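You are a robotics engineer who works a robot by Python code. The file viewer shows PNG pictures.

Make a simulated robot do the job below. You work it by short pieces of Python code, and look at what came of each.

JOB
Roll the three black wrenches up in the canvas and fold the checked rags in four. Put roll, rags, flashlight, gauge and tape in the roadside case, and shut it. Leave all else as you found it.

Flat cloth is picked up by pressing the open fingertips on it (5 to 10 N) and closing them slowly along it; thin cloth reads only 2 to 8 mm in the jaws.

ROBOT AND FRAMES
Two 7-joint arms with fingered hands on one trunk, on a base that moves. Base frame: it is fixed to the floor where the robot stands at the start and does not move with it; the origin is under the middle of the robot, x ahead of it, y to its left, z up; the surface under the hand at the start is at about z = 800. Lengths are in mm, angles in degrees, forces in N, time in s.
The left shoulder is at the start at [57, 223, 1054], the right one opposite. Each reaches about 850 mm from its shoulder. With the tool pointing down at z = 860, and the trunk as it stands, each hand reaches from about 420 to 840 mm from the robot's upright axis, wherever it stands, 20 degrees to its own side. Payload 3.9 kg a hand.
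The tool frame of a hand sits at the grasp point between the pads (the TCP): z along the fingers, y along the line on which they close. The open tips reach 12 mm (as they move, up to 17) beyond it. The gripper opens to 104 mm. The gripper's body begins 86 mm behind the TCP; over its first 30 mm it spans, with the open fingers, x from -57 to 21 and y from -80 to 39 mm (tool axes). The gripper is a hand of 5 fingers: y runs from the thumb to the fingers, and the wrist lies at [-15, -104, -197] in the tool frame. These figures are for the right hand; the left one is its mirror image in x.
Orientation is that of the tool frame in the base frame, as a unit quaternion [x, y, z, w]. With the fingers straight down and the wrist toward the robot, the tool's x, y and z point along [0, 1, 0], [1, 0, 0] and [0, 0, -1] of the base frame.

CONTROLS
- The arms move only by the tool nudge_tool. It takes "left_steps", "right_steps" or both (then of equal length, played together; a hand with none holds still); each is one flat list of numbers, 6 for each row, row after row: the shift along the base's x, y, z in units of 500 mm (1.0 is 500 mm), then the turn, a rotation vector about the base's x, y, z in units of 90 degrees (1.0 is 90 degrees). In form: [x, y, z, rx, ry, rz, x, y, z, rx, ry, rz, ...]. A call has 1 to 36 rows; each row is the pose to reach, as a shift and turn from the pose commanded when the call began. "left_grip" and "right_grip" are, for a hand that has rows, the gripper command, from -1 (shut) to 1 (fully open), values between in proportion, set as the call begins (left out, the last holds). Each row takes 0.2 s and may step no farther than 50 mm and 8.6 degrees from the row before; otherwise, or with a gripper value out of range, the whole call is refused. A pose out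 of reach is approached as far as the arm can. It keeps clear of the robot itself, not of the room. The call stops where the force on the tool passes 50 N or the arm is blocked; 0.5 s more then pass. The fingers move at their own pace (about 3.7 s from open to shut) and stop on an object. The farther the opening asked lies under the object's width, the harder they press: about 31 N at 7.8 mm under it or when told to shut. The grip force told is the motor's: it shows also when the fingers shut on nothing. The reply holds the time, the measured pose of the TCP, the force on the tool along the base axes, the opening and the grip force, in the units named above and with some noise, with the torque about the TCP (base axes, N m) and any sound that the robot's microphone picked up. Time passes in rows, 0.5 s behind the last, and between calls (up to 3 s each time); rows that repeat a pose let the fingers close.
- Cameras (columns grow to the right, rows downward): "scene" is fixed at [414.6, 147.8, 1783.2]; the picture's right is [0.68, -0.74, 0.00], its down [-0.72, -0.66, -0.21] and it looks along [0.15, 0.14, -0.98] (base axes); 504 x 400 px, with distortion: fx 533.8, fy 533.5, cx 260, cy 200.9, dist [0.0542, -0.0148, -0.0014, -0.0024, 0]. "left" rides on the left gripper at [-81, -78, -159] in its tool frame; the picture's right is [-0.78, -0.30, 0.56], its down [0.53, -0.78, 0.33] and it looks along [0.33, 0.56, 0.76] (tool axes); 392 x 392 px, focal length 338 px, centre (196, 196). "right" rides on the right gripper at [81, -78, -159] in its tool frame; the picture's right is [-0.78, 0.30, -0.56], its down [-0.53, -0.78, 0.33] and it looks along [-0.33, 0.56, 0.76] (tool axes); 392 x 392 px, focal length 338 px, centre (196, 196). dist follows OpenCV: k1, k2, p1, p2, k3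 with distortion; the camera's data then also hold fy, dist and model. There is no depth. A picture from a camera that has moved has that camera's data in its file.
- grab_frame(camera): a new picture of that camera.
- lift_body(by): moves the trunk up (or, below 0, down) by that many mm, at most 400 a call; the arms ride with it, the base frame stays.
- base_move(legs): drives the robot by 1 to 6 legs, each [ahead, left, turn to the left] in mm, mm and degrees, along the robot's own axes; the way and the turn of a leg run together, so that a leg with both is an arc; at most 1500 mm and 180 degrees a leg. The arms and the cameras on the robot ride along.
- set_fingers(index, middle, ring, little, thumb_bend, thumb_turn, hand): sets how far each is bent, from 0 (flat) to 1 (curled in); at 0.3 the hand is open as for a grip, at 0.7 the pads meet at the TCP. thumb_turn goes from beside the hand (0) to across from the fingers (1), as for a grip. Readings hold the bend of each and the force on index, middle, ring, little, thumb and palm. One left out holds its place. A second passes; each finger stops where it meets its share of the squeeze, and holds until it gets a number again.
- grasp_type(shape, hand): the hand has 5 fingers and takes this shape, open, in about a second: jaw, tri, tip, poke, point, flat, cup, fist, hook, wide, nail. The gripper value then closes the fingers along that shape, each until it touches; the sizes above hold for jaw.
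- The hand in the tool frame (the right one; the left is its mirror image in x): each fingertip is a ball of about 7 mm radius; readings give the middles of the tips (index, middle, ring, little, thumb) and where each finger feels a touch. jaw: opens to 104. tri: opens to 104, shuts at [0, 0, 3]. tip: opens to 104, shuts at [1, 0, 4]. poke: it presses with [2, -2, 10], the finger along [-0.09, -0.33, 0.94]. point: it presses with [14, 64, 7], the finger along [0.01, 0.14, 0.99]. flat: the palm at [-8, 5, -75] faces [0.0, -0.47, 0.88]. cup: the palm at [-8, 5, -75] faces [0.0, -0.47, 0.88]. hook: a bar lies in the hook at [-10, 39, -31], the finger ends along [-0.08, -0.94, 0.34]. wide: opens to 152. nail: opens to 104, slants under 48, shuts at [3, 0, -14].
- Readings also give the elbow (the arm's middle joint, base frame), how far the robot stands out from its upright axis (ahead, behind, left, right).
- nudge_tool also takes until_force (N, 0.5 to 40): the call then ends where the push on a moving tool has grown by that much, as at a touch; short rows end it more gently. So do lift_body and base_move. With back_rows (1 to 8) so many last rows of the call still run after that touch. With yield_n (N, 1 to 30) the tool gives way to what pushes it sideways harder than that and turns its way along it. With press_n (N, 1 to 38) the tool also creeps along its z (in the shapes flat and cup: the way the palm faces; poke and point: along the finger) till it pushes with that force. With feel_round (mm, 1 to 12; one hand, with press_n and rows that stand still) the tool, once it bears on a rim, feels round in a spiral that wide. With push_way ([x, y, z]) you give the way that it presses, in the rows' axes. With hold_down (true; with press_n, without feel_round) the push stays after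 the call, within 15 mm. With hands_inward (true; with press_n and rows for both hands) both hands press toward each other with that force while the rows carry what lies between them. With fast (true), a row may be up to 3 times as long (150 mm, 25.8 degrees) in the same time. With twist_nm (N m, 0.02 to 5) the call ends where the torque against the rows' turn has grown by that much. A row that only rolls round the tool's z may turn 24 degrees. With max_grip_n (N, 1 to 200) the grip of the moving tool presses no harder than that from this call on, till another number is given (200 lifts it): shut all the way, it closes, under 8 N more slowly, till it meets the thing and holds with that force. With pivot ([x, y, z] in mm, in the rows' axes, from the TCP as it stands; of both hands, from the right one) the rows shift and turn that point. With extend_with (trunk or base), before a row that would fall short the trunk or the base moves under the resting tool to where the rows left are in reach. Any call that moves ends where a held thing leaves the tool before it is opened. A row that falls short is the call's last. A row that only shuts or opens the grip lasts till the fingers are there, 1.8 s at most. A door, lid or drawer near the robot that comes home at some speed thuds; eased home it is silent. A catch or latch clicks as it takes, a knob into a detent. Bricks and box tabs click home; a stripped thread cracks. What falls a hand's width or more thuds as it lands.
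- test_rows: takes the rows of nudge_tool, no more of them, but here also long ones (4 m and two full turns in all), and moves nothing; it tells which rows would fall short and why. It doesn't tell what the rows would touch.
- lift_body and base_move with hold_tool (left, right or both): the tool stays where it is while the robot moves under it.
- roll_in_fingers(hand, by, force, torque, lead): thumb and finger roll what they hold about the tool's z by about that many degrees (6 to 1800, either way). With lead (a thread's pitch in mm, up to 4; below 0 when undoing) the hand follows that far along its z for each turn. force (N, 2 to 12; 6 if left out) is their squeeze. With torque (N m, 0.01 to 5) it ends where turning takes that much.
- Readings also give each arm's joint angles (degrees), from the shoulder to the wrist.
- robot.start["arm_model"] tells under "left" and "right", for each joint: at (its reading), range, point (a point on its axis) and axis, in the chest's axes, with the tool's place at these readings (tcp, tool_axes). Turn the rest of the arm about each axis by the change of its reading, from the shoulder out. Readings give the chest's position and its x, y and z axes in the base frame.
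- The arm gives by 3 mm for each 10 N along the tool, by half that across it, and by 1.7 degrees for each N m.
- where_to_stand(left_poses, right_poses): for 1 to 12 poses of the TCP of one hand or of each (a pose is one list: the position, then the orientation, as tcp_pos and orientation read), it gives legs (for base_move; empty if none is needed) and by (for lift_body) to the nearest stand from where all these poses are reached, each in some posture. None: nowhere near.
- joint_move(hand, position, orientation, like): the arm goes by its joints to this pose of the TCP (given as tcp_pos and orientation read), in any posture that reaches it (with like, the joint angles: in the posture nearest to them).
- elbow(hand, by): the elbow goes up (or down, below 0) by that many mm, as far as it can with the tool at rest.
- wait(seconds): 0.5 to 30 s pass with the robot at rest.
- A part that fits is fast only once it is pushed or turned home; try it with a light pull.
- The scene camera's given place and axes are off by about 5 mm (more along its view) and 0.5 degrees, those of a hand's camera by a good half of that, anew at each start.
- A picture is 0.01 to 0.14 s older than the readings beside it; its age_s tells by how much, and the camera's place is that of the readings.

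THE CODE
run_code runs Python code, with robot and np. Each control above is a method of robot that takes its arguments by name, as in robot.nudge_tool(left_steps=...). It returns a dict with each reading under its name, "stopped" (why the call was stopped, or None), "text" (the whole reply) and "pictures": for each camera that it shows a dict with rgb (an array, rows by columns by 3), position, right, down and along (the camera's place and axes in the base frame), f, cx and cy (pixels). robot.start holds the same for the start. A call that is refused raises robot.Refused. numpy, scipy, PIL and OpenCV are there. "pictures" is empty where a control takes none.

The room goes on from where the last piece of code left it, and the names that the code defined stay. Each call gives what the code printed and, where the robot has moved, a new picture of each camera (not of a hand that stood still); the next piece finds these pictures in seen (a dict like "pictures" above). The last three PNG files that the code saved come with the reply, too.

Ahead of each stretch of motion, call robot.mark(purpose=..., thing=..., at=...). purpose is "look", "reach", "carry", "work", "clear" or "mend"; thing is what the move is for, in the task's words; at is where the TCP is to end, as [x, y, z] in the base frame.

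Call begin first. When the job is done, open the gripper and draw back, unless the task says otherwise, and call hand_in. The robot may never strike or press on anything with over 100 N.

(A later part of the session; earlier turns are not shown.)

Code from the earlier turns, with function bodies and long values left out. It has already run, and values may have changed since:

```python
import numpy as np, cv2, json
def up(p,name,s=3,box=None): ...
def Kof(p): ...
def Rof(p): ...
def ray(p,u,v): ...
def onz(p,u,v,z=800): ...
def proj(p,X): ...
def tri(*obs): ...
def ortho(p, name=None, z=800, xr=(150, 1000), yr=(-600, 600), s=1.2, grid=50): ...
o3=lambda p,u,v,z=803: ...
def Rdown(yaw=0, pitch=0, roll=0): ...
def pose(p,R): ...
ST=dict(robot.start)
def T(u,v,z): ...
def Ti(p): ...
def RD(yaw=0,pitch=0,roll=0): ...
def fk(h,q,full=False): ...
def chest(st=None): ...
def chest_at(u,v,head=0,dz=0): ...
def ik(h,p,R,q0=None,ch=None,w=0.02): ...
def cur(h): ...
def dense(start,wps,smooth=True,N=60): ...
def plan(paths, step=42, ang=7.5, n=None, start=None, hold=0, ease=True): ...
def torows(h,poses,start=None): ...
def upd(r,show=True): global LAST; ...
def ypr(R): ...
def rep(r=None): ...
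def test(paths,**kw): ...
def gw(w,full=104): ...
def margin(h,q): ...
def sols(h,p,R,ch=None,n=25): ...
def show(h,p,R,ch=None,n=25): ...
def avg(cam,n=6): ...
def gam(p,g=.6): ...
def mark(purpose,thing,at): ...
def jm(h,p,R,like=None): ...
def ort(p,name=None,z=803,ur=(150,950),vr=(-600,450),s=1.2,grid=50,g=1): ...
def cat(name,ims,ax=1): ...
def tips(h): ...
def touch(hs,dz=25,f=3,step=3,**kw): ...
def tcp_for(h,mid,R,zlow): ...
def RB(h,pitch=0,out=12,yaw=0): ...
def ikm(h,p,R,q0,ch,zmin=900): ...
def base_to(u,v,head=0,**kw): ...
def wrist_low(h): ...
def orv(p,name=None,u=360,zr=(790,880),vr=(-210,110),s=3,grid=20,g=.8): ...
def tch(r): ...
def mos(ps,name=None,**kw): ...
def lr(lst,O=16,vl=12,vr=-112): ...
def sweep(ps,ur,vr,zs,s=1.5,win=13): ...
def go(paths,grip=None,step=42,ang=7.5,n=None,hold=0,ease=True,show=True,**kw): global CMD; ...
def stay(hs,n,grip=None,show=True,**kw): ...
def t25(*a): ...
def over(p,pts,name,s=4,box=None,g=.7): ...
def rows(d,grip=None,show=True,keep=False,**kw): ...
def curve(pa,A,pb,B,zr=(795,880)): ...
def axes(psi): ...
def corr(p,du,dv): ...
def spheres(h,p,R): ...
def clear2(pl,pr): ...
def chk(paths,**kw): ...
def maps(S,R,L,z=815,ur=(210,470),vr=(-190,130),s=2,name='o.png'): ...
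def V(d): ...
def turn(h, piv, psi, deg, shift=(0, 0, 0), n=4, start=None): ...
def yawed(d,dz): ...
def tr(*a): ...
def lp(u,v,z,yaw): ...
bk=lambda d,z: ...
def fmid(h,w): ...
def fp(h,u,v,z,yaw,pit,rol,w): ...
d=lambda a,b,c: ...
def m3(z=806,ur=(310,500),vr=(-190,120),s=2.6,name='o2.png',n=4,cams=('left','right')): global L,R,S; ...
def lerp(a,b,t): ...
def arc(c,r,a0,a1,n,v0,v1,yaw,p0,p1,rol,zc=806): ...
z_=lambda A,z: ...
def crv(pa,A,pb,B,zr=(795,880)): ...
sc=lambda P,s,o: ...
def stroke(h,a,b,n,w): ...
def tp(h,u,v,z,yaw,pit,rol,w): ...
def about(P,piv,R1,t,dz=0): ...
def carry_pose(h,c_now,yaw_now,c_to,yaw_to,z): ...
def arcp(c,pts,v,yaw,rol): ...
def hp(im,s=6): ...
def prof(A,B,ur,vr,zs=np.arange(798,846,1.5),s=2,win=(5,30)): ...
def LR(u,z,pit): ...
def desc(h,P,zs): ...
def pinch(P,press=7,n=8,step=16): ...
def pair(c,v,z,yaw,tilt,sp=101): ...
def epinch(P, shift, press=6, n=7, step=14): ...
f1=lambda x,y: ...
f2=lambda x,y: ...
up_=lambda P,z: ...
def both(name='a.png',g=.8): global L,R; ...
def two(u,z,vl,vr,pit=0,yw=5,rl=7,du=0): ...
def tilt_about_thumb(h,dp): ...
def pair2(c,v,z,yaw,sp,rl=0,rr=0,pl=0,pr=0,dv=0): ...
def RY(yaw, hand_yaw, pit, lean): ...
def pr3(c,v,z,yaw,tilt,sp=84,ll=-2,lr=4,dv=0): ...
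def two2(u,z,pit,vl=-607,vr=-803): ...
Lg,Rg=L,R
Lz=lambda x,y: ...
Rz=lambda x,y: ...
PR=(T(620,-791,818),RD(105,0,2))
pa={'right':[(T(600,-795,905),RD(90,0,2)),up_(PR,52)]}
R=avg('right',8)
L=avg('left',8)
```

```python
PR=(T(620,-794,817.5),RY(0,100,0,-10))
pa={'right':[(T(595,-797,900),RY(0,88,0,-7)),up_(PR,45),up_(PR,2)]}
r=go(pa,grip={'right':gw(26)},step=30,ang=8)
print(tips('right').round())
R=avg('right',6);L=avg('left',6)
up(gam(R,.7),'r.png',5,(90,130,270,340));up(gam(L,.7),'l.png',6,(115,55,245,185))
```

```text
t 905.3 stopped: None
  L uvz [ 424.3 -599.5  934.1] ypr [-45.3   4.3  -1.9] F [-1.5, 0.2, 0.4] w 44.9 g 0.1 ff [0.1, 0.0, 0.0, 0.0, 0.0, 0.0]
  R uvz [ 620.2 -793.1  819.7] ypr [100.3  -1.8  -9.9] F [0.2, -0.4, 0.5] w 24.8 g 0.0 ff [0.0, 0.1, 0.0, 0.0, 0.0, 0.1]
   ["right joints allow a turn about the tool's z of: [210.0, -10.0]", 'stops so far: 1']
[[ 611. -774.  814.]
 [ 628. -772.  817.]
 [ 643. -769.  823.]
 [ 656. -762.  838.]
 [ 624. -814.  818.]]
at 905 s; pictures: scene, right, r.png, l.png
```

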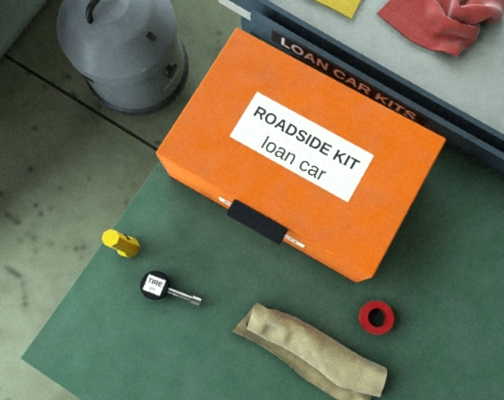

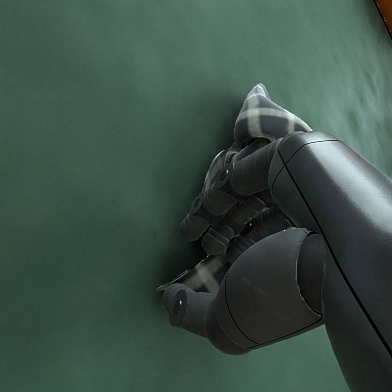

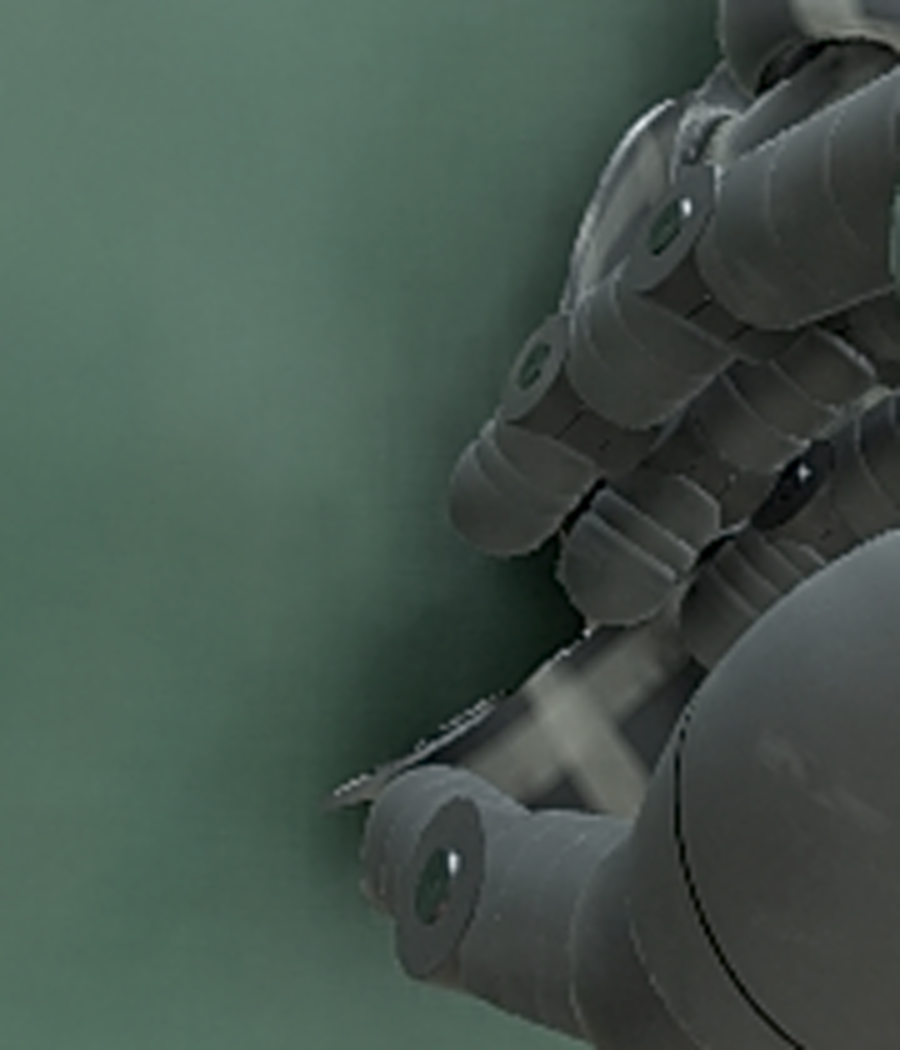

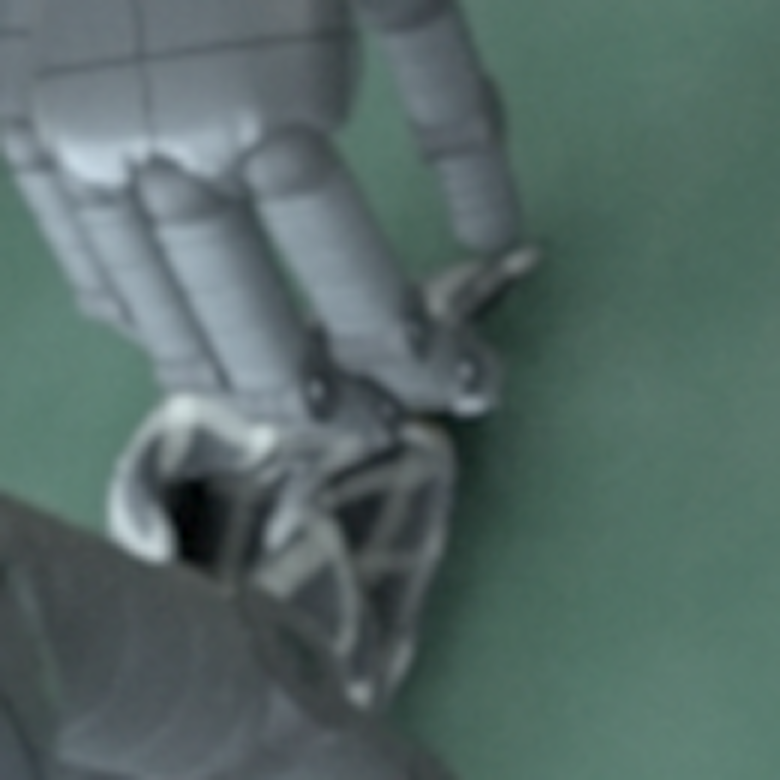

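```python
print(tr((R,156,290.6),(L,204.7,97)))
for z in (803,810,817):
    print(z,[Ti(onz(R,90+x/5,130+y/5,z)).round().tolist()[:2] for x,y in [(330,803),(500,700),(590,635),(560,725),(640,810)]])
ort(R,'o2.png',z=808,ur=(580,680),vr=(-840,-740),s=8,grid=10,g=.6);
```

```text
(array([ 620.9, -814.5,  801.7]), [0.9, 0.9])
803 [[621.0, -815.0], [634.0, -789.0], [642.0, -773.0], [644.0, -786.0], [662.0, -786.0]]
810 [[617.0, -818.0], [630.0, -794.0], [637.0, -778.0], [639.0, -790.0], [656.0, -790.0]]
817 [[613.0, -821.0], [625.0, -798.0], [632.0, -783.0], [634.0, -794.0], [650.0, -794.0]]
at 905 s; pictures: o2.png
```

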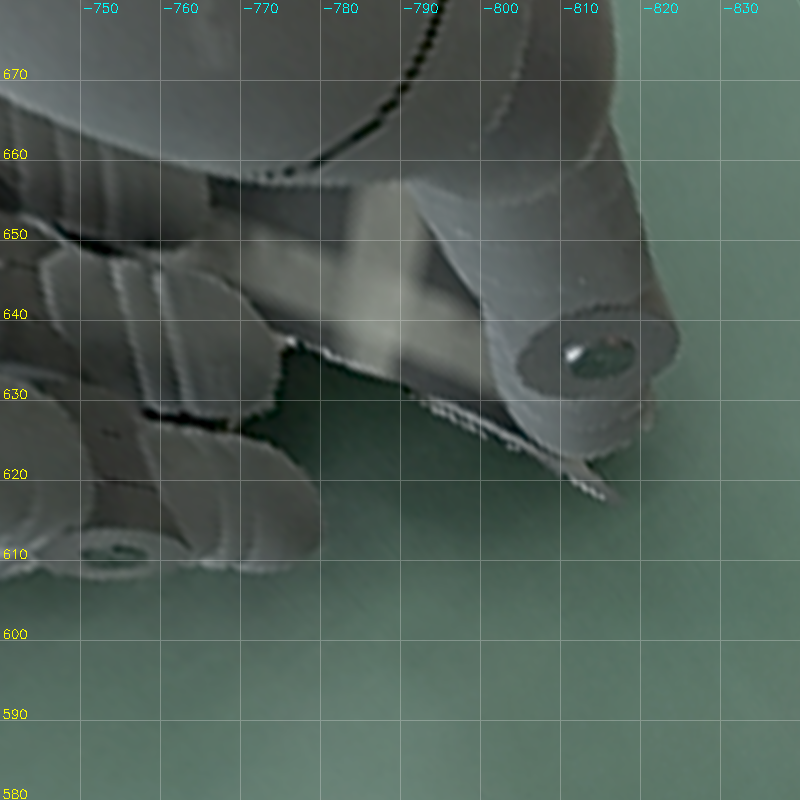

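```python
mark('mend','grey checked rag',T(636,-803,813))
pa={'right':[(T(620,-796,845),RY(0,100,0,-10)),(T(622,-808,866),RY(0,80,0,-8))]}
chk(pa,step=24)
r=go(pa,grip={'right':gw(38)},step=24)
R=avg('right',6);L=avg('left',6)
up(gam(R,.7),'r.png',5,(90,150,270,360));up(gam(L,.7),'l.png',6,(115,55,245,185))
ort(R,'o2.png',z=808,ur=(580,700),vr=(-850,-730),s=7,grid=10,g=.6);
```

```text
cam/body clearance [(229, 170), (229, 171), (223, 177), (216, 184), (213, 188)]
5 rows: every row is in reach
t 906.8 stopped: None
  L uvz [ 424.5 -599.8  933.9] ypr [-45.1   4.2  -1.9] F [-1.7, 0.2, 0.3] w 44.9 g 0.1 ff [0.1, 0.1, 0.1, 0.1, 0.1, 0.0]
  R uvz [ 622.  -809.   865.9] ypr [79.8  1.4 -7.5] F [0.1, -0.2, 0.3] w 35.9 g 0.0 ff [0.0, 0.0, 0.0, 0.0, 0.0, 0.1]
   ["right joints allow a turn about the tool's z of: [190.0, -30.0]", 'stops so far: 1']
at 907 s; pictures: scene, right, r.png, l.png, o2.png
```

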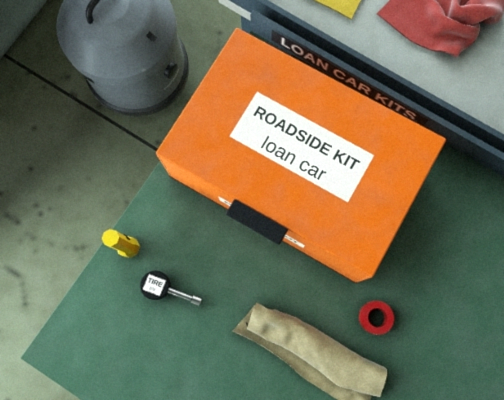

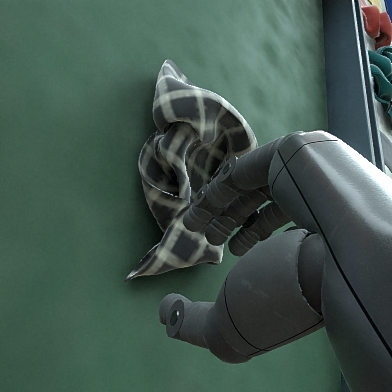

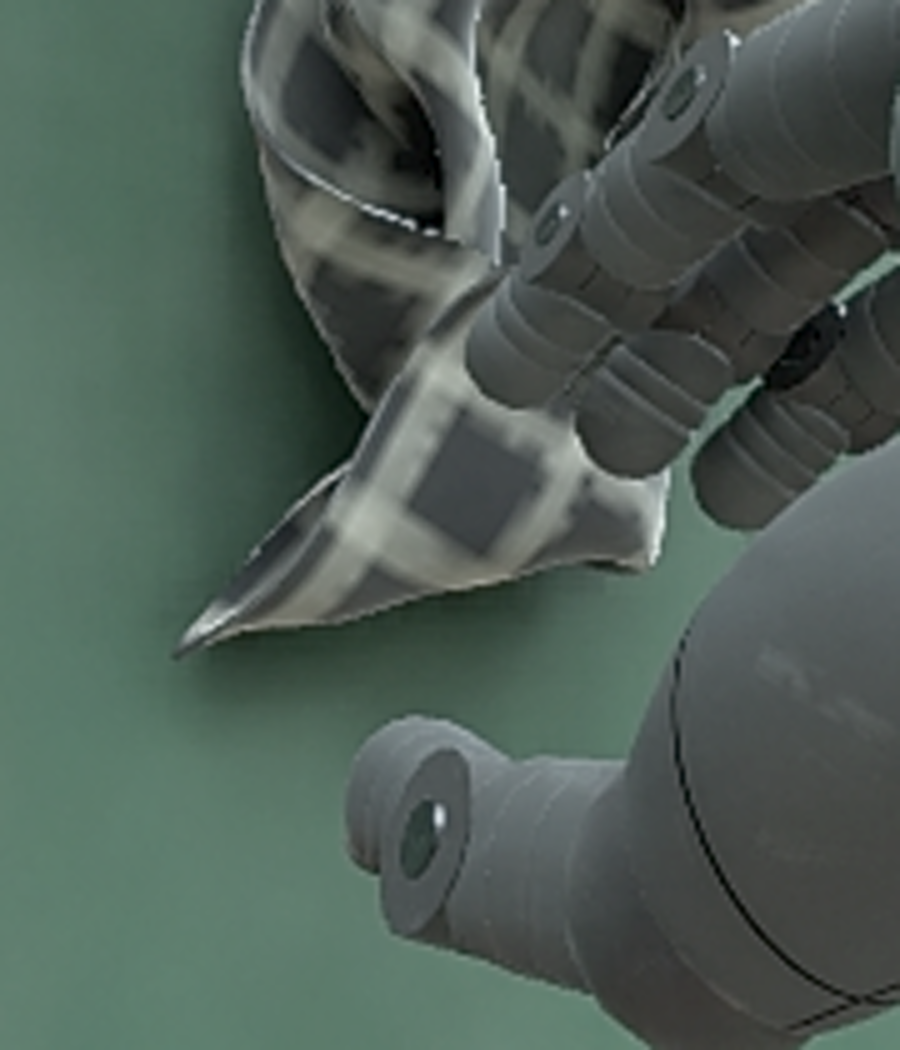

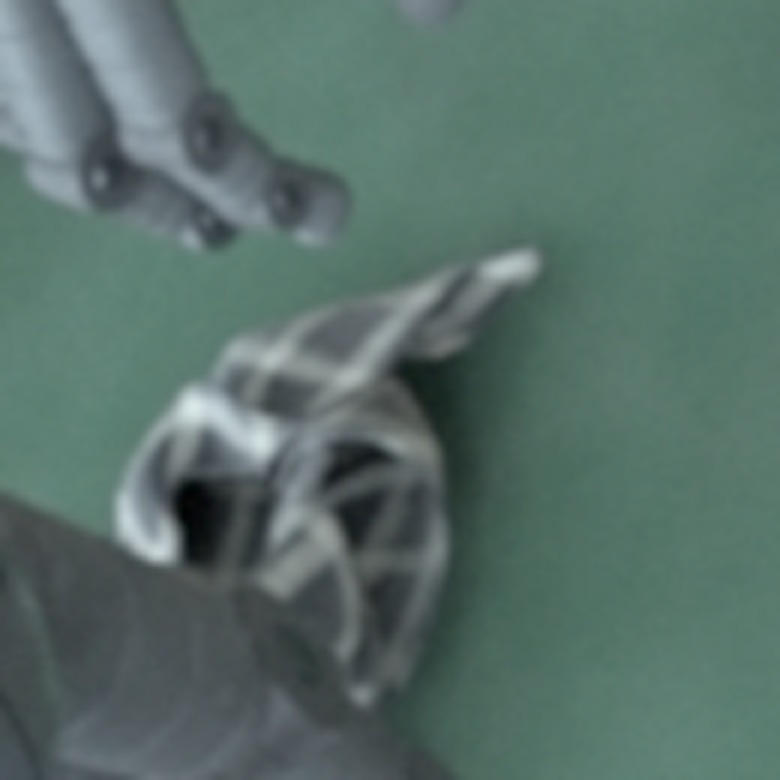

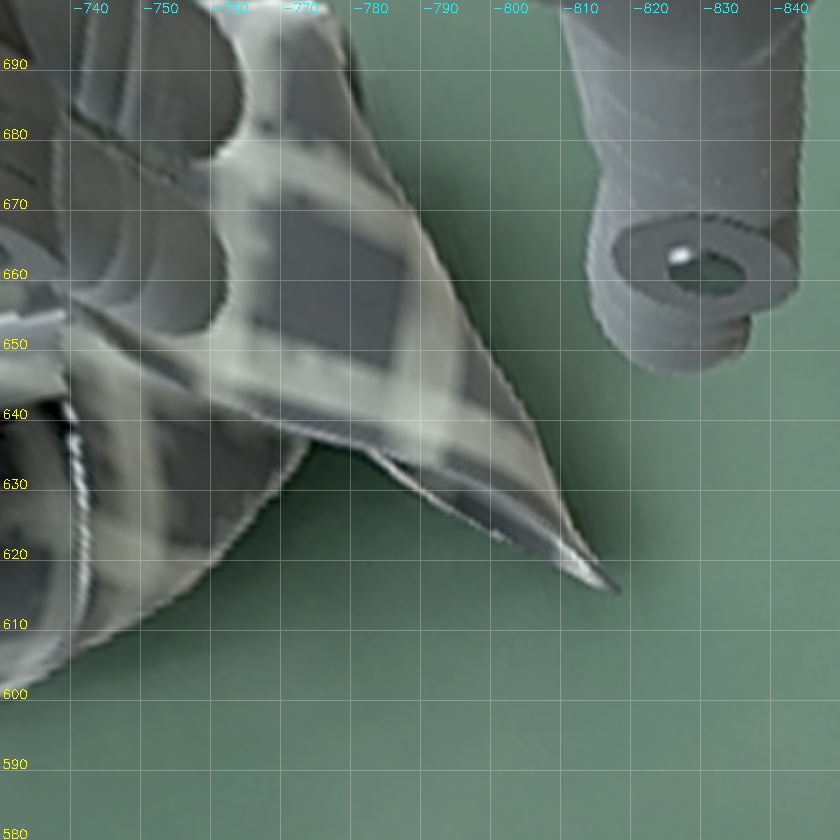

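```python
PR=(T(634,-800,813.5),RD(-32,0.5,1))
pa={'right':[(T(628,-806,872),RD(25,0,0)),up_(PR,40),up_(PR,10)]}
chk(pa,step=30,ang=8.2)
print(np.array([Ti(PR[0]+PR[1].apply(x)) for x in ST['right_fingertips']]).round(1).tolist())
```

```text
cam/body clearance [(204, 192), (189, 198), (173, 204), (158, 204), (143, 204), (131, 204), (120, 201), (110, 188), (101, 174), (96, 159), (95, 144), (97, 129), (103, 115), (112, 103), (116, 95), (117, 93)]
16 rows: every row is in reach
[[660.0, -808.8, 810.1], [650.6, -823.0, 808.8], [641.1, -837.0, 812.8], [634.6, -851.5, 825.1], [611.8, -785.5, 810.2]]
at 907 s; pictures: scene
```

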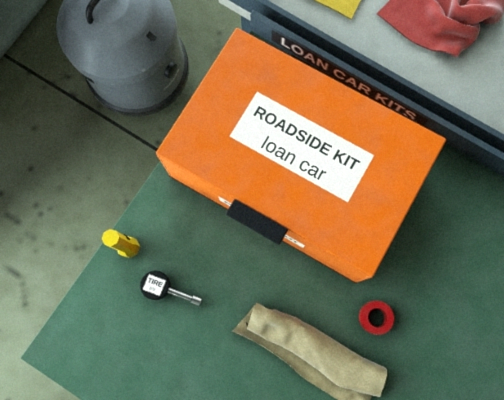

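```python
PR=(T(635,-799,813.5),RD(-32,0.5,1))
mark('reach','grey checked rag',PR[0])
pa={'right':[(T(628,-806,872),RD(25,0,0)),up_(PR,40),up_(PR,8)]}
r=go(pa,step=30,ang=8.2,show=False)
R=avg('right',4);up(gam(R,.7),'r0.png',4,(40,130,270,360))
r=pinch({'right':PR},press=4,n=7)
print(ST['right_fingertips'])
R=avg('right',4);up(gam(R,.7),'r.png',4,(40,130,270,360))
```

```text
right [[661.0, -807.3, 808.9], [651.5, -821.5, 807.6], [612.8, -784.0, 808.8]]
t 915.6 stopped: None
  L uvz [ 424.4 -599.3  933.9] ypr [-45.1   4.3  -1.9] F [-1.3, 0.3, 0.5] w 44.9 g 0.0 ff [0.1, 0.2, 0.1, 0.0, 0.0, 0.0]
  R uvz [ 634.6 -798.   812.5] ypr [-32.1   0.8   1. ] F [0.7, 0.2, 3.4] w 0.0 g 31.2 ff [0.1, 1.7, 0.0, 0.1, 0.0, 0.1]
   ["right joints allow a turn about the tool's z of: [50.0, -120.0]", 'stops so far: 1']
[[6.3, 1.6, 4.2], [-14.2, 3.5, 4.5], [-26.4, -0.8, 0.3], [-43.1, 1.8, -11.9], [-3.6, -3.9, 2.1]]
at 916 s; pictures: scene, right, r0.png, r.png
```

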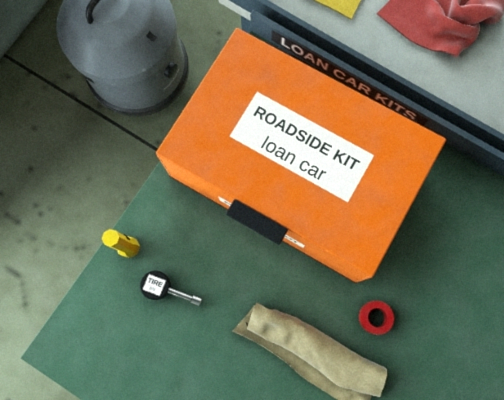

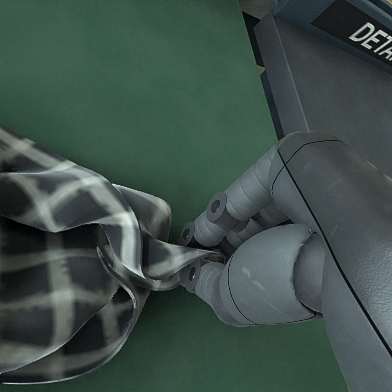

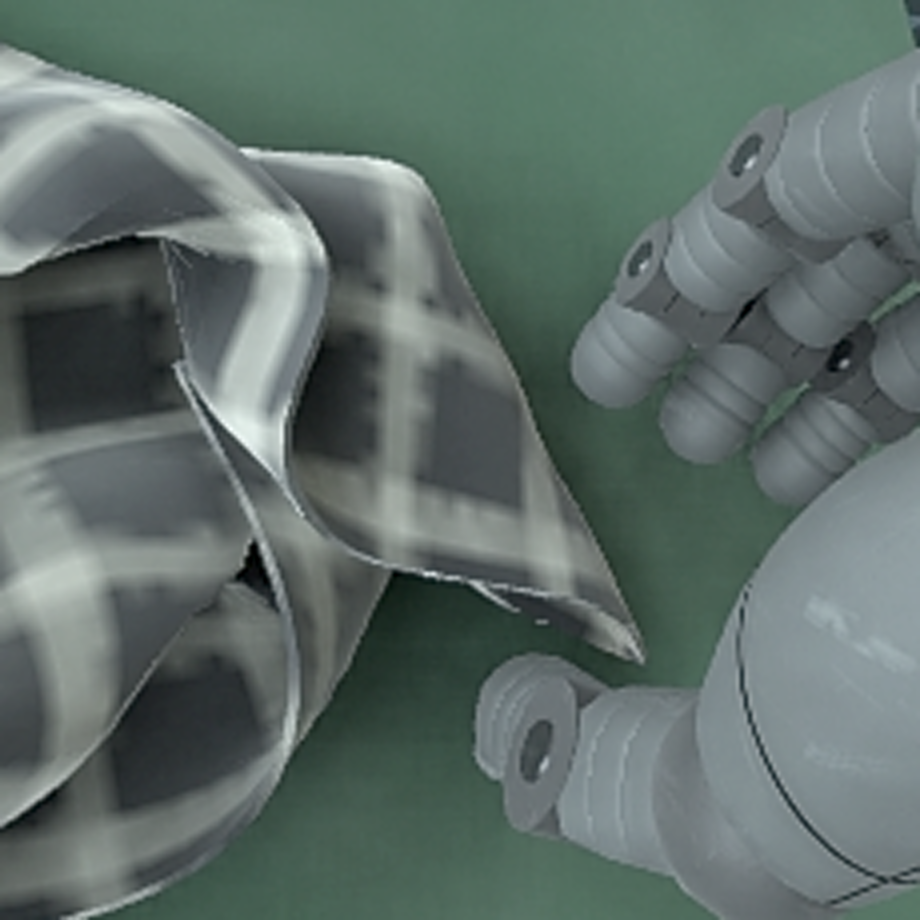

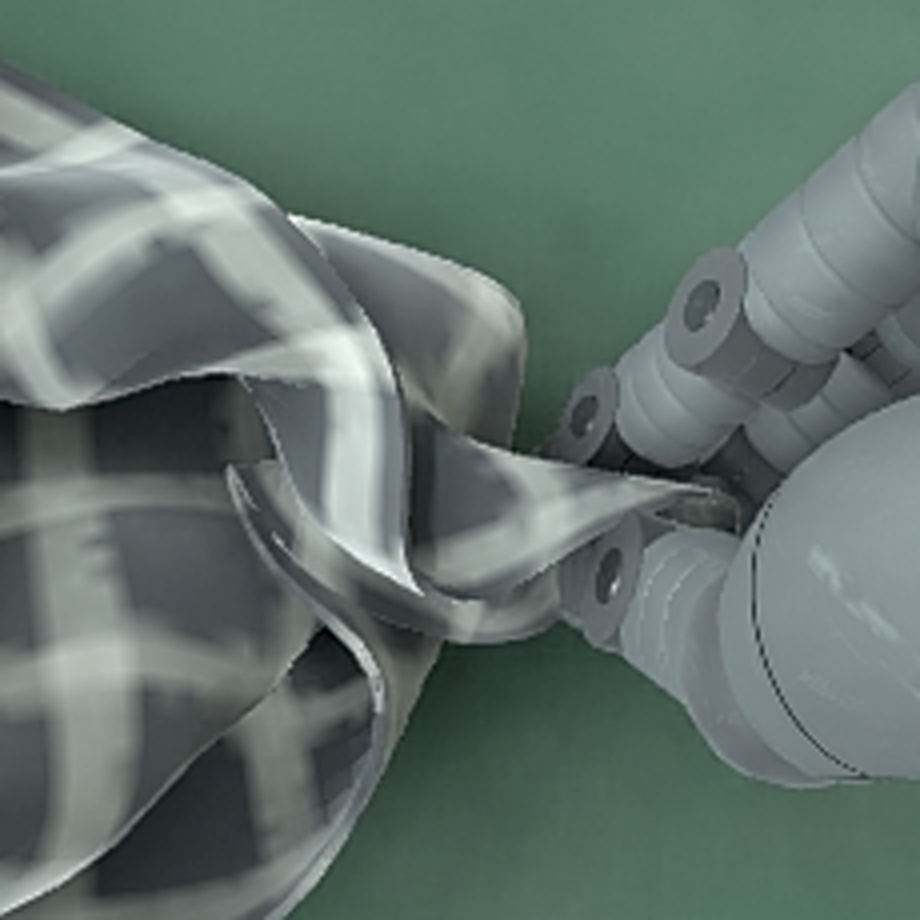

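```python
pa={'right':[(T(632,-790,880),RD(-28,3,1)),(T(610,-740,1040),RD(-12,22,0)),(T(585,-640,1225),RD(5,45,0))],
    'left':[(T(424,-560,936),RD(-48,5,-2)),(T(430,-470,940),RD(-55,12,-2)),(T(450,-380,945),RD(-62,20,-2))]}
chk(pa,step=30)
```

```text
cam/body clearance [(118, 100), (119, 116), (122, 133), (124, 148), (129, 164), (136, 180), (146, 197), (158, 214), (173, 230), (190, 240), (207, 251), (223, 262), (239, 273), (255, 281), (270, 290), (275, 294)]
16 rows: every row is in reach
at 916 s; pictures: scene
```

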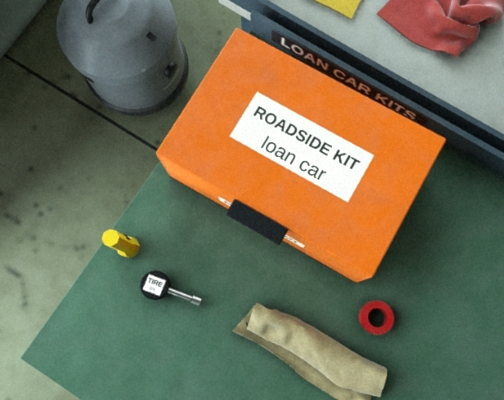

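```python
def camat(h,P):
    p,R_=P;s=-1 if h=='left' else 1
    pos=p+R_.apply([81*s,-78,-159])
    if h=='left': r,d_,a=[-0.78,-0.30,0.56],[0.53,-0.78,0.33],[0.33,0.56,0.76]
    else: r,d_,a=[-0.78,0.30,-0.56],[-0.53,-0.78,0.33],[-0.33,0.56,0.76]
    return dict(position=pos,right=R_.apply(r),down=R_.apply(d_),along=R_.apply(a),f=338,cx=196,cy=196)
pts=[T(585,-640,z) for z in (800,850,950,1050,1150)]
for P in [(T(450,-380,945),RD(-62,20,-2)),(T(450,-400,945),RD(-45,30,-2)),(T(470,-420,930),RD(-40,35,-2)),(T(480,-420,950),RD(-45,45,0)),(T(480,-420,950),RD(-35,40,0))]:
    c=camat('left',P);print(Ti(c['position']).round(),proj(c,pts).round().tolist())
```

```text
[ 322. -303. 1070.] [[240.0, 154.0], [221.0, 130.0], [176.0, 73.0], [117.0, 0.0], [39.0, -98.0]]
[ 291. -351. 1046.] [[312.0, 168.0], [293.0, 140.0], [251.0, 75.0], [199.0, -4.0], [135.0, -103.0]]
[ 301. -380. 1018.] [[341.0, 179.0], [320.0, 146.0], [274.0, 73.0], [220.0, -14.0], [154.0, -120.0]]
[ 304. -359. 1007.] [[364.0, 226.0], [341.0, 193.0], [292.0, 123.0], [240.0, 48.0], [183.0, -34.0]]
[ 301. -393. 1022.] [[389.0, 198.0], [366.0, 164.0], [317.0, 88.0], [260.0, 2.0], [195.0, -97.0]]
at 916 s; pictures: none, as the robot has not moved
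```

```python
pa={'right':[(T(632,-790,880),RD(-28,3,1)),(T(610,-740,1040),RD(-12,22,0)),(T(585,-640,1225),RD(5,45,0))],
    'left':[(T(428,-565,938),RD(-46,8,-2)),(T(450,-490,950),RD(-47,25,-1)),(T(480,-405,965),RD(-48,45,0))]}
chk(pa,step=30)
mark('work','grey checked rag',pa['right'][-1][0])
r=go(pa,step=30)
both()
```

```text
cam/body clearance [(117, 99), (118, 115), (120, 130), (119, 143), (121, 157), (126, 172), (134, 187), (145, 204), (160, 218), (177, 230), (194, 241), (211, 251), (228, 261), (243, 270), (259, 280), (265, 284)]
16 rows: every row is in reach
t 919.9 stopped: None
  L uvz [ 480.1 -405.2  964.6] ypr [-48.   44.8  -0. ] F [-1.8, 1.1, -0.3] w 44.9 g 0.1 ff [0.0, 0.0, 0.0, 0.0, 0.1, 0.0]
  R uvz [ 585.4 -639.7 1223.5] ypr [ 5.3 44.9 -0. ] F [0.5, -0.5, 0.5] w 0.0 g 30.6 ff [0.0, 0.1, 0.0, 0.1, 0.0, 0.0]
   ["left joints allow a turn about the tool's z of: [160.0, -10.0]", "right joints allow a turn about the tool's z of: [80.0, -120.0]", 'stops so far: 1']
at 922 s; pictures: scene, right, left, a.png
```

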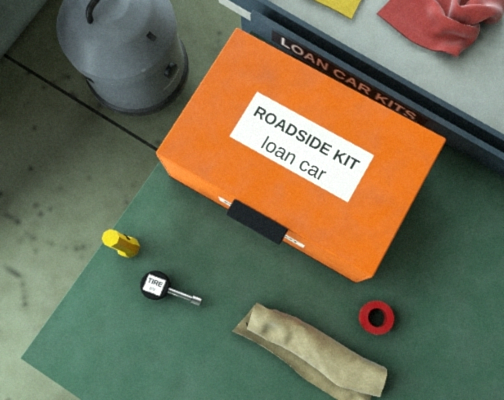

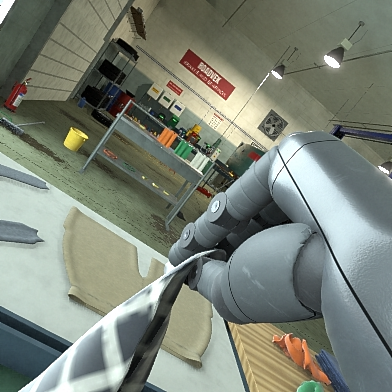

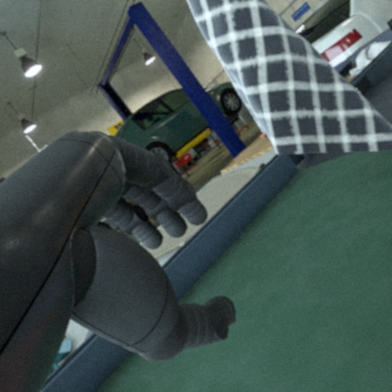

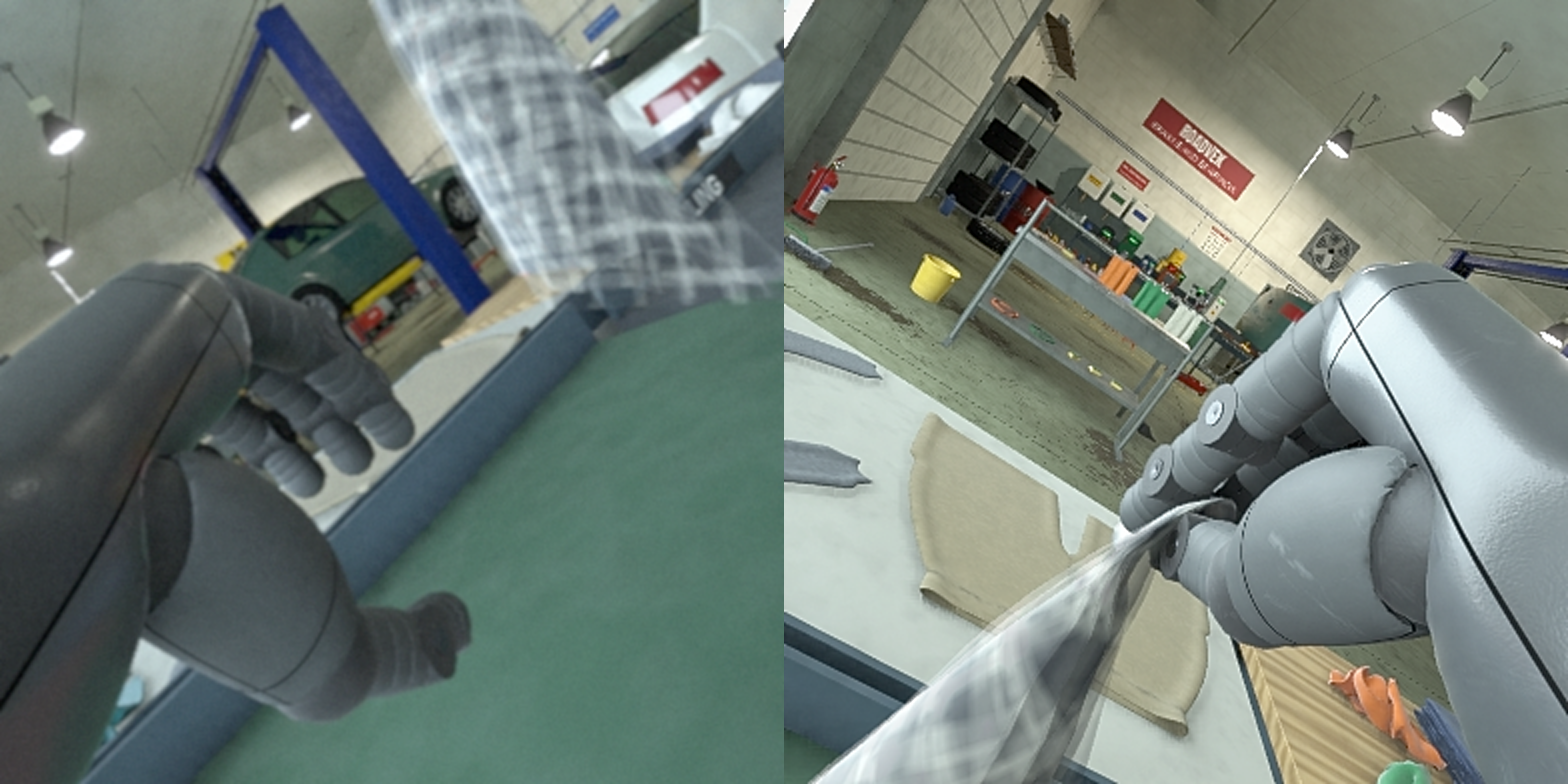

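```python
L=avg('left',5);R=avg('right',5)
up(gam(L,.8),'l.png',4,(160,0,392,220));up(gam(R,.8),'r.png',4,(0,200,260,392))
c=L
print(proj(L,[T(585,-640,z) for z in (800,850,900,950,1000,1050,1100)]).round())
```

```text
[[364. 232.]
 [342. 200.]
 [320. 168.]
 [296. 133.]
 [272.  98.]
 [247.  61.]
 [220.  23.]]
at 924 s; pictures: l.png, r.png
```

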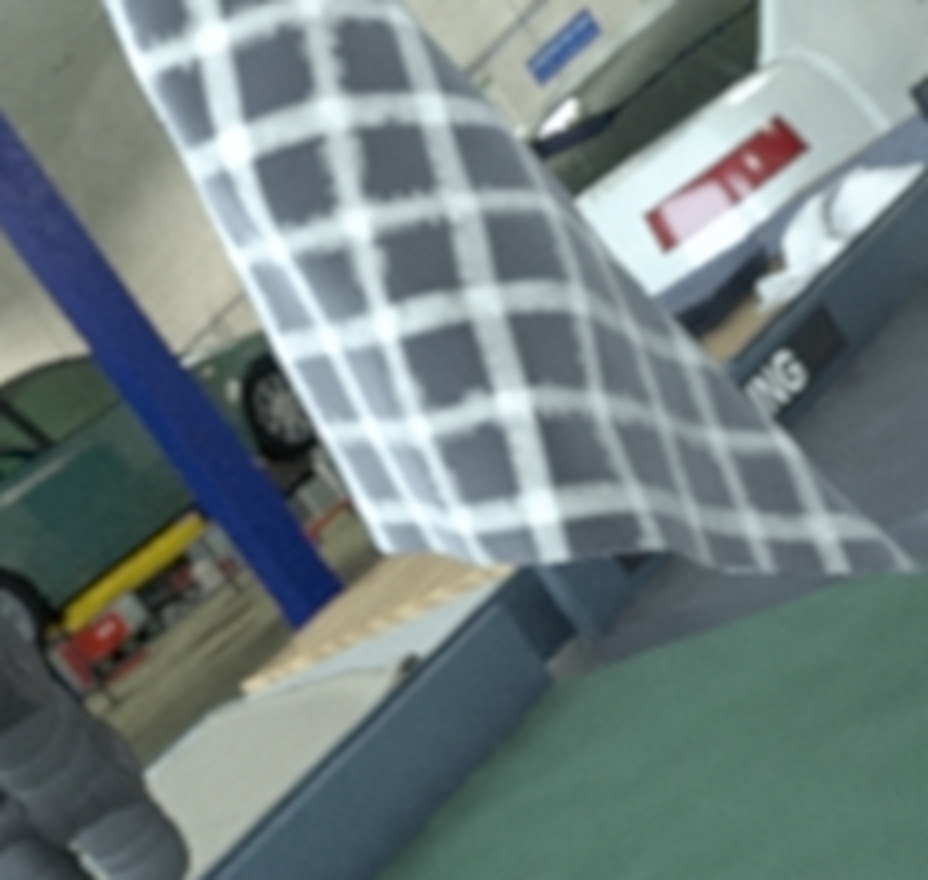

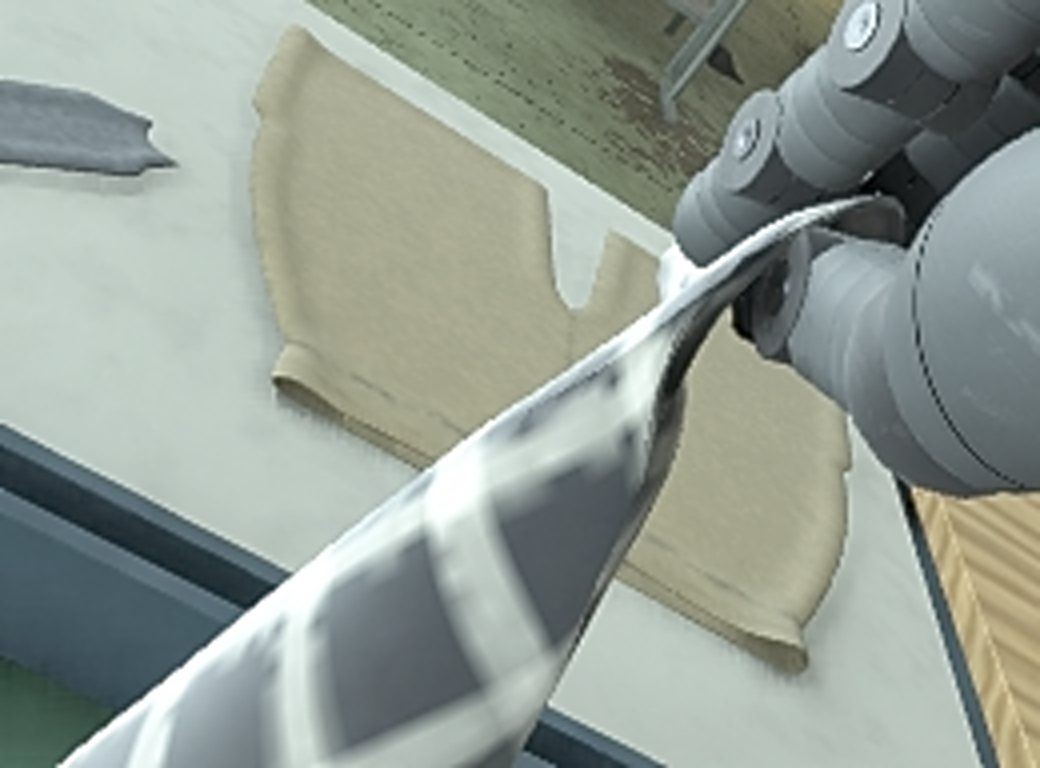

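```python
for P in [(T(590,-580,1205),RY(0,75,35,-10)),(T(590,-580,1205),RY(0,75,35,-20)),(T(580,-580,1205),RY(0,75,45,-15))]:
    print(ypr(P[1]),robot.test_rows(right_steps=torows('right',[P]))['text'].split('\n')[0][:160])
for P in [(T(540,-700,1000),RY(0,70,15,-10)),(T(470,-830,850),RY(0,60,0,0))]:
    print(ypr(P[1]),robot.test_rows(right_steps=torows('right',[P]))['text'].split('\n')[0][:160])
```

```text
[74.8 37.6 -9.7] every row is in reach
[ 74.1  40.4 -19.3] every row is in reach
[ 74.5  49.  -14.5] every row is in reach
[69.7 18.5 -9.4] every row is in reach
[60. -0.  0.] every row is in reach
at 924 s; pictures: scene
```

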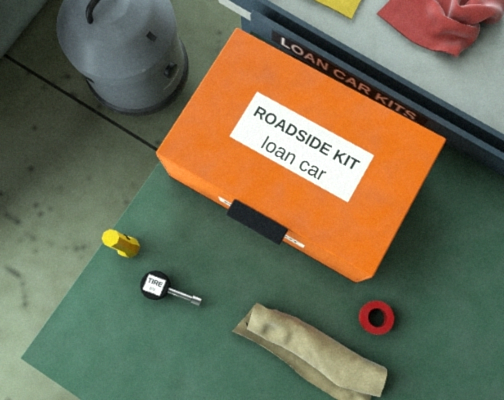

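```python
P=(T(600,-585,1212),RY(0,78,38,-14))
pa={'right':[P],'left':[(T(480,-360,965),RD(-45,45,0))]}
chk(pa,step=30,ang=6.5)
mark('work','grey checked rag',P[0])
r=go(pa,step=30,ang=6.5)
L=avg('left',1)
up(gam(L,.8),'l0.png',3,(130,0,392,260))
```

```text
cam/body clearance [(269, 285), (279, 288), (289, 290), (300, 293), (311, 296), (323, 299), (335, 301), (346, 304), (358, 306), (370, 304), (381, 303), (390, 301), (394, 300)]
13 rows: every row is in reach
t 927.6 stopped: None
  L uvz [ 480.5 -360.1  965.2] ypr [-45.   45.4  -0.1] F [-1.8, 1.1, -0.4] w 44.9 g 0.1 ff [0.1, 0.0, 0.1, 0.1, 0.0, 0.0]
  R uvz [ 600.1 -585.  1211.7] ypr [ 77.3  40.8 -13.6] F [0.2, -0.6, 0.1] w 0.0 g 31.1 ff [0.1, 0.0, 0.0, 0.1, 0.0, 0.0]
   ["left joints allow a turn about the tool's z of: [150.0, 0.0]", "right joints allow a turn about the tool's z of: [140.0, -20.0]", 'stops so far: 1']
at 928 s; pictures: scene, right, left, l0.png
```

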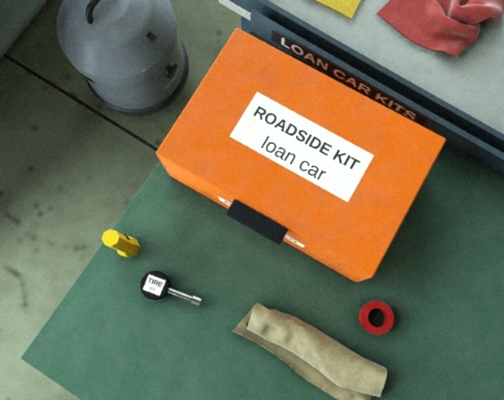

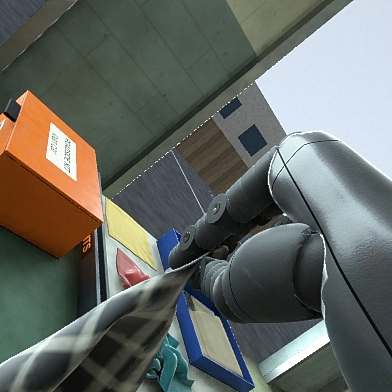

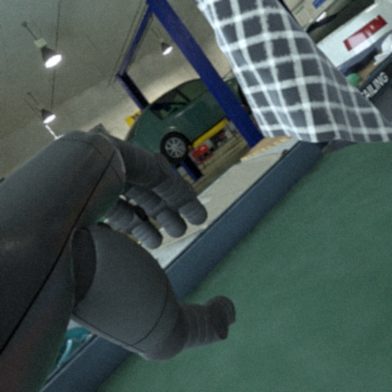

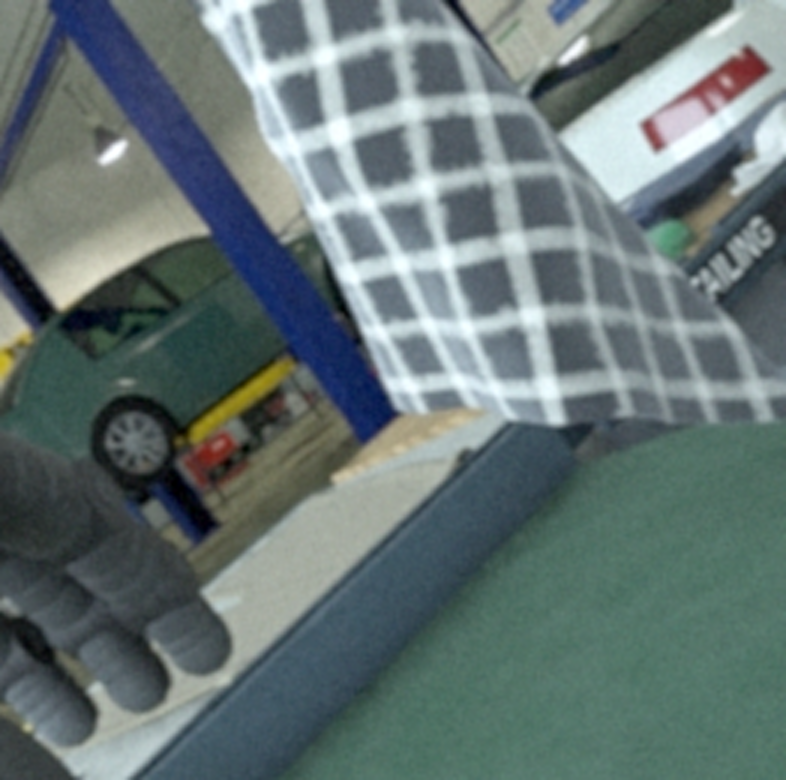

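```python
L=avg('left',4);R=avg('right',4)
up(gam(L,.8),'l.png',4,(140,0,392,240));up(gam(R,.8),'r.png',3,(0,130,300,392))
print(proj(L,[T(600,-585,z) for z in (800,850,900,950,1000,1050,1100)]).round())
```

```text
[[362. 237.]
 [340. 205.]
 [318. 172.]
 [294. 138.]
 [270. 103.]
 [245.  66.]
 [219.  28.]]
at 931 s; pictures: l.png, r.png
```

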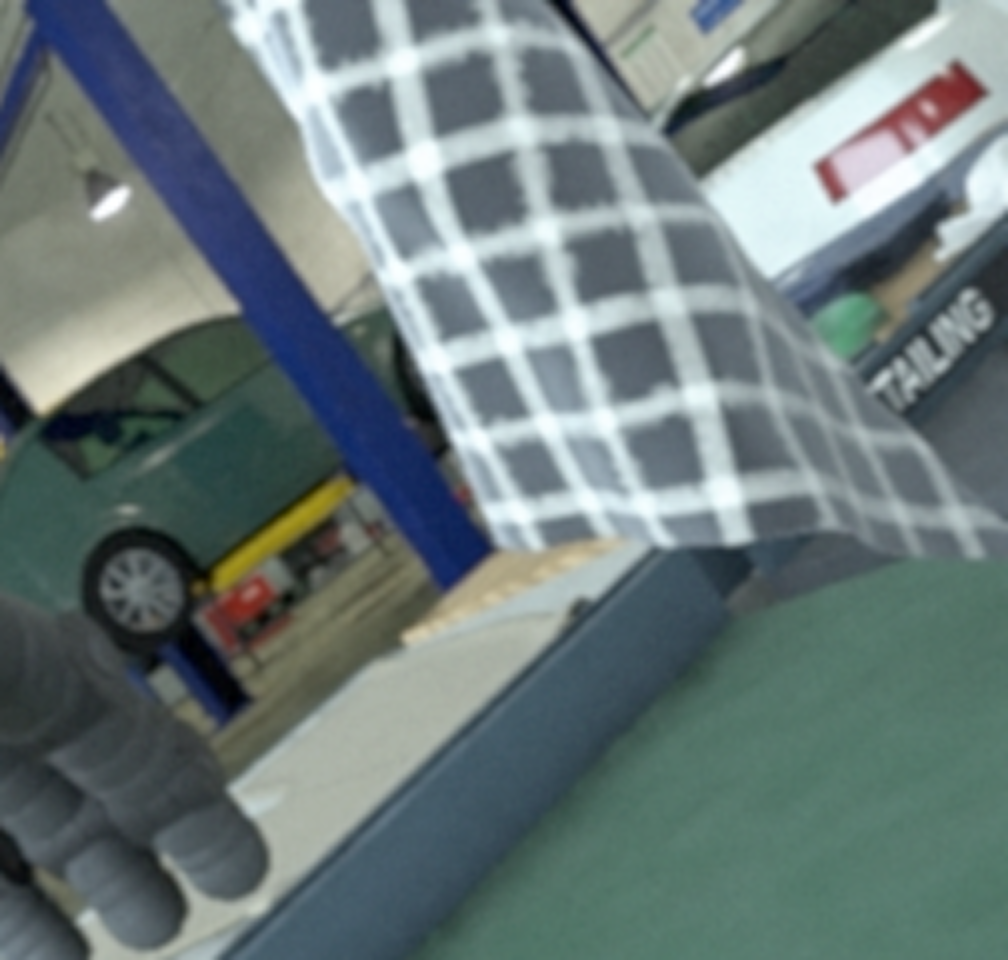

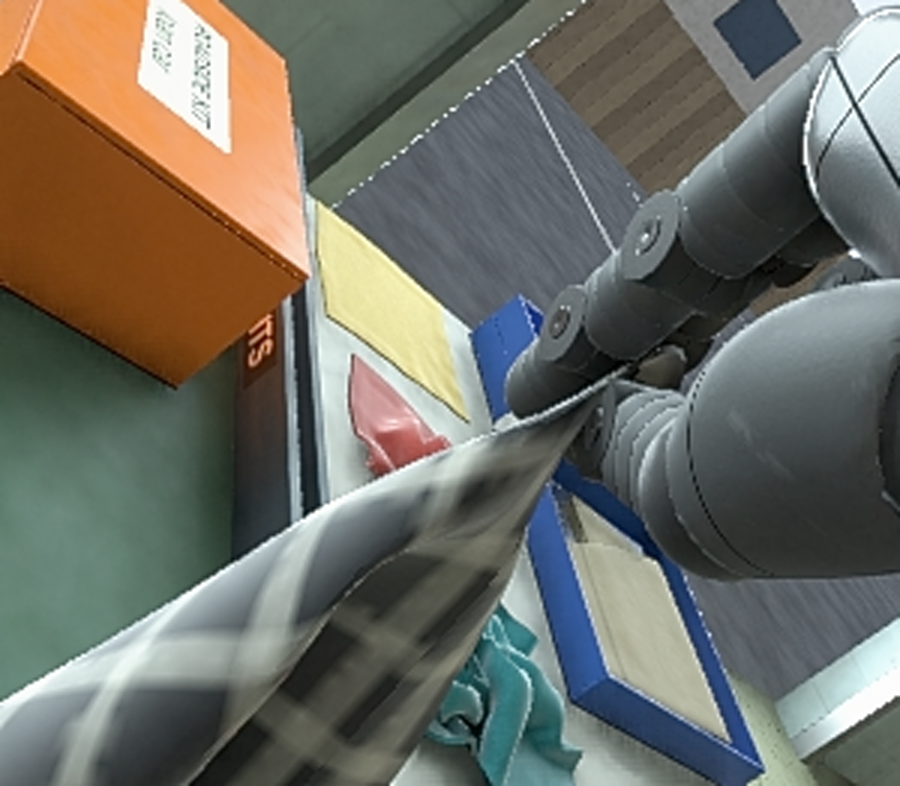

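```python
W=[(T(608,-530,1190),RY(0,62,36,-14)),(T(600,-570,1125),RY(0,55,28,-10)),(T(578,-710,985),RY(0,35,12,-4)),(T(552,-850,860),RY(0,12,0,0))]
WL=[(T(480,-345,965),RD(-42,42,0)),(T(485,-350,960),RD(-38,34,0)),(T(505,-400,950),RD(-26,18,-2)),(T(540,-490,935),RD(-10,4,-3))]
pa={'right':W,'left':WL}
chk(pa,step=30,ang=7)
```

```text
cam/body clearance [(377, 291), (344, 275), (315, 262), (305, 250), (301, 243), (298, 239), (296, 238), (294, 238), (288, 241), (277, 245), (267, 250), (258, 256), (248, 264), (239, 274), (230, 283), (221, 293), (213, 301), (207, 309), (202, 317), (200, 320)]
20 rows: every row is in reach
at 931 s; pictures: scene
```

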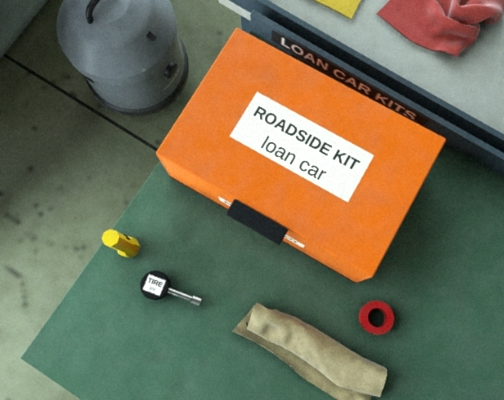

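```python
mark('work','grey checked rag',W[-1][0])
r=go(pa,step=30,ang=7)
both()
m3(z=808,ur=(440,760),vr=(-900,-440),s=2,name='o2.png')
```

```text
t 935.8 stopped: None
  L uvz [ 539.6 -490.2  935.2] ypr [-10.2   3.6  -3. ] F [-1.5, 0.1, 0.2] w 44.9 g 0.1 ff [0.0, 0.0, 0.1, 0.1, 0.0, 0.1]
  R uvz [ 551.8 -850.9  860.2] ypr [12.  -0.1  0.1] F [0.2, -0.1, 0.3] w 0.0 g 30.9 ff [0.0, 0.0, 0.0, 0.1, 0.0, 0.1]
   ["left joints allow a turn about the tool's z of: [140.0, -160.0]", "right joints allow a turn about the tool's z of: [160.0, -130.0]", 'stops so far: 1']
at 936 s; pictures: scene, right, left, a.png, o2.png
```

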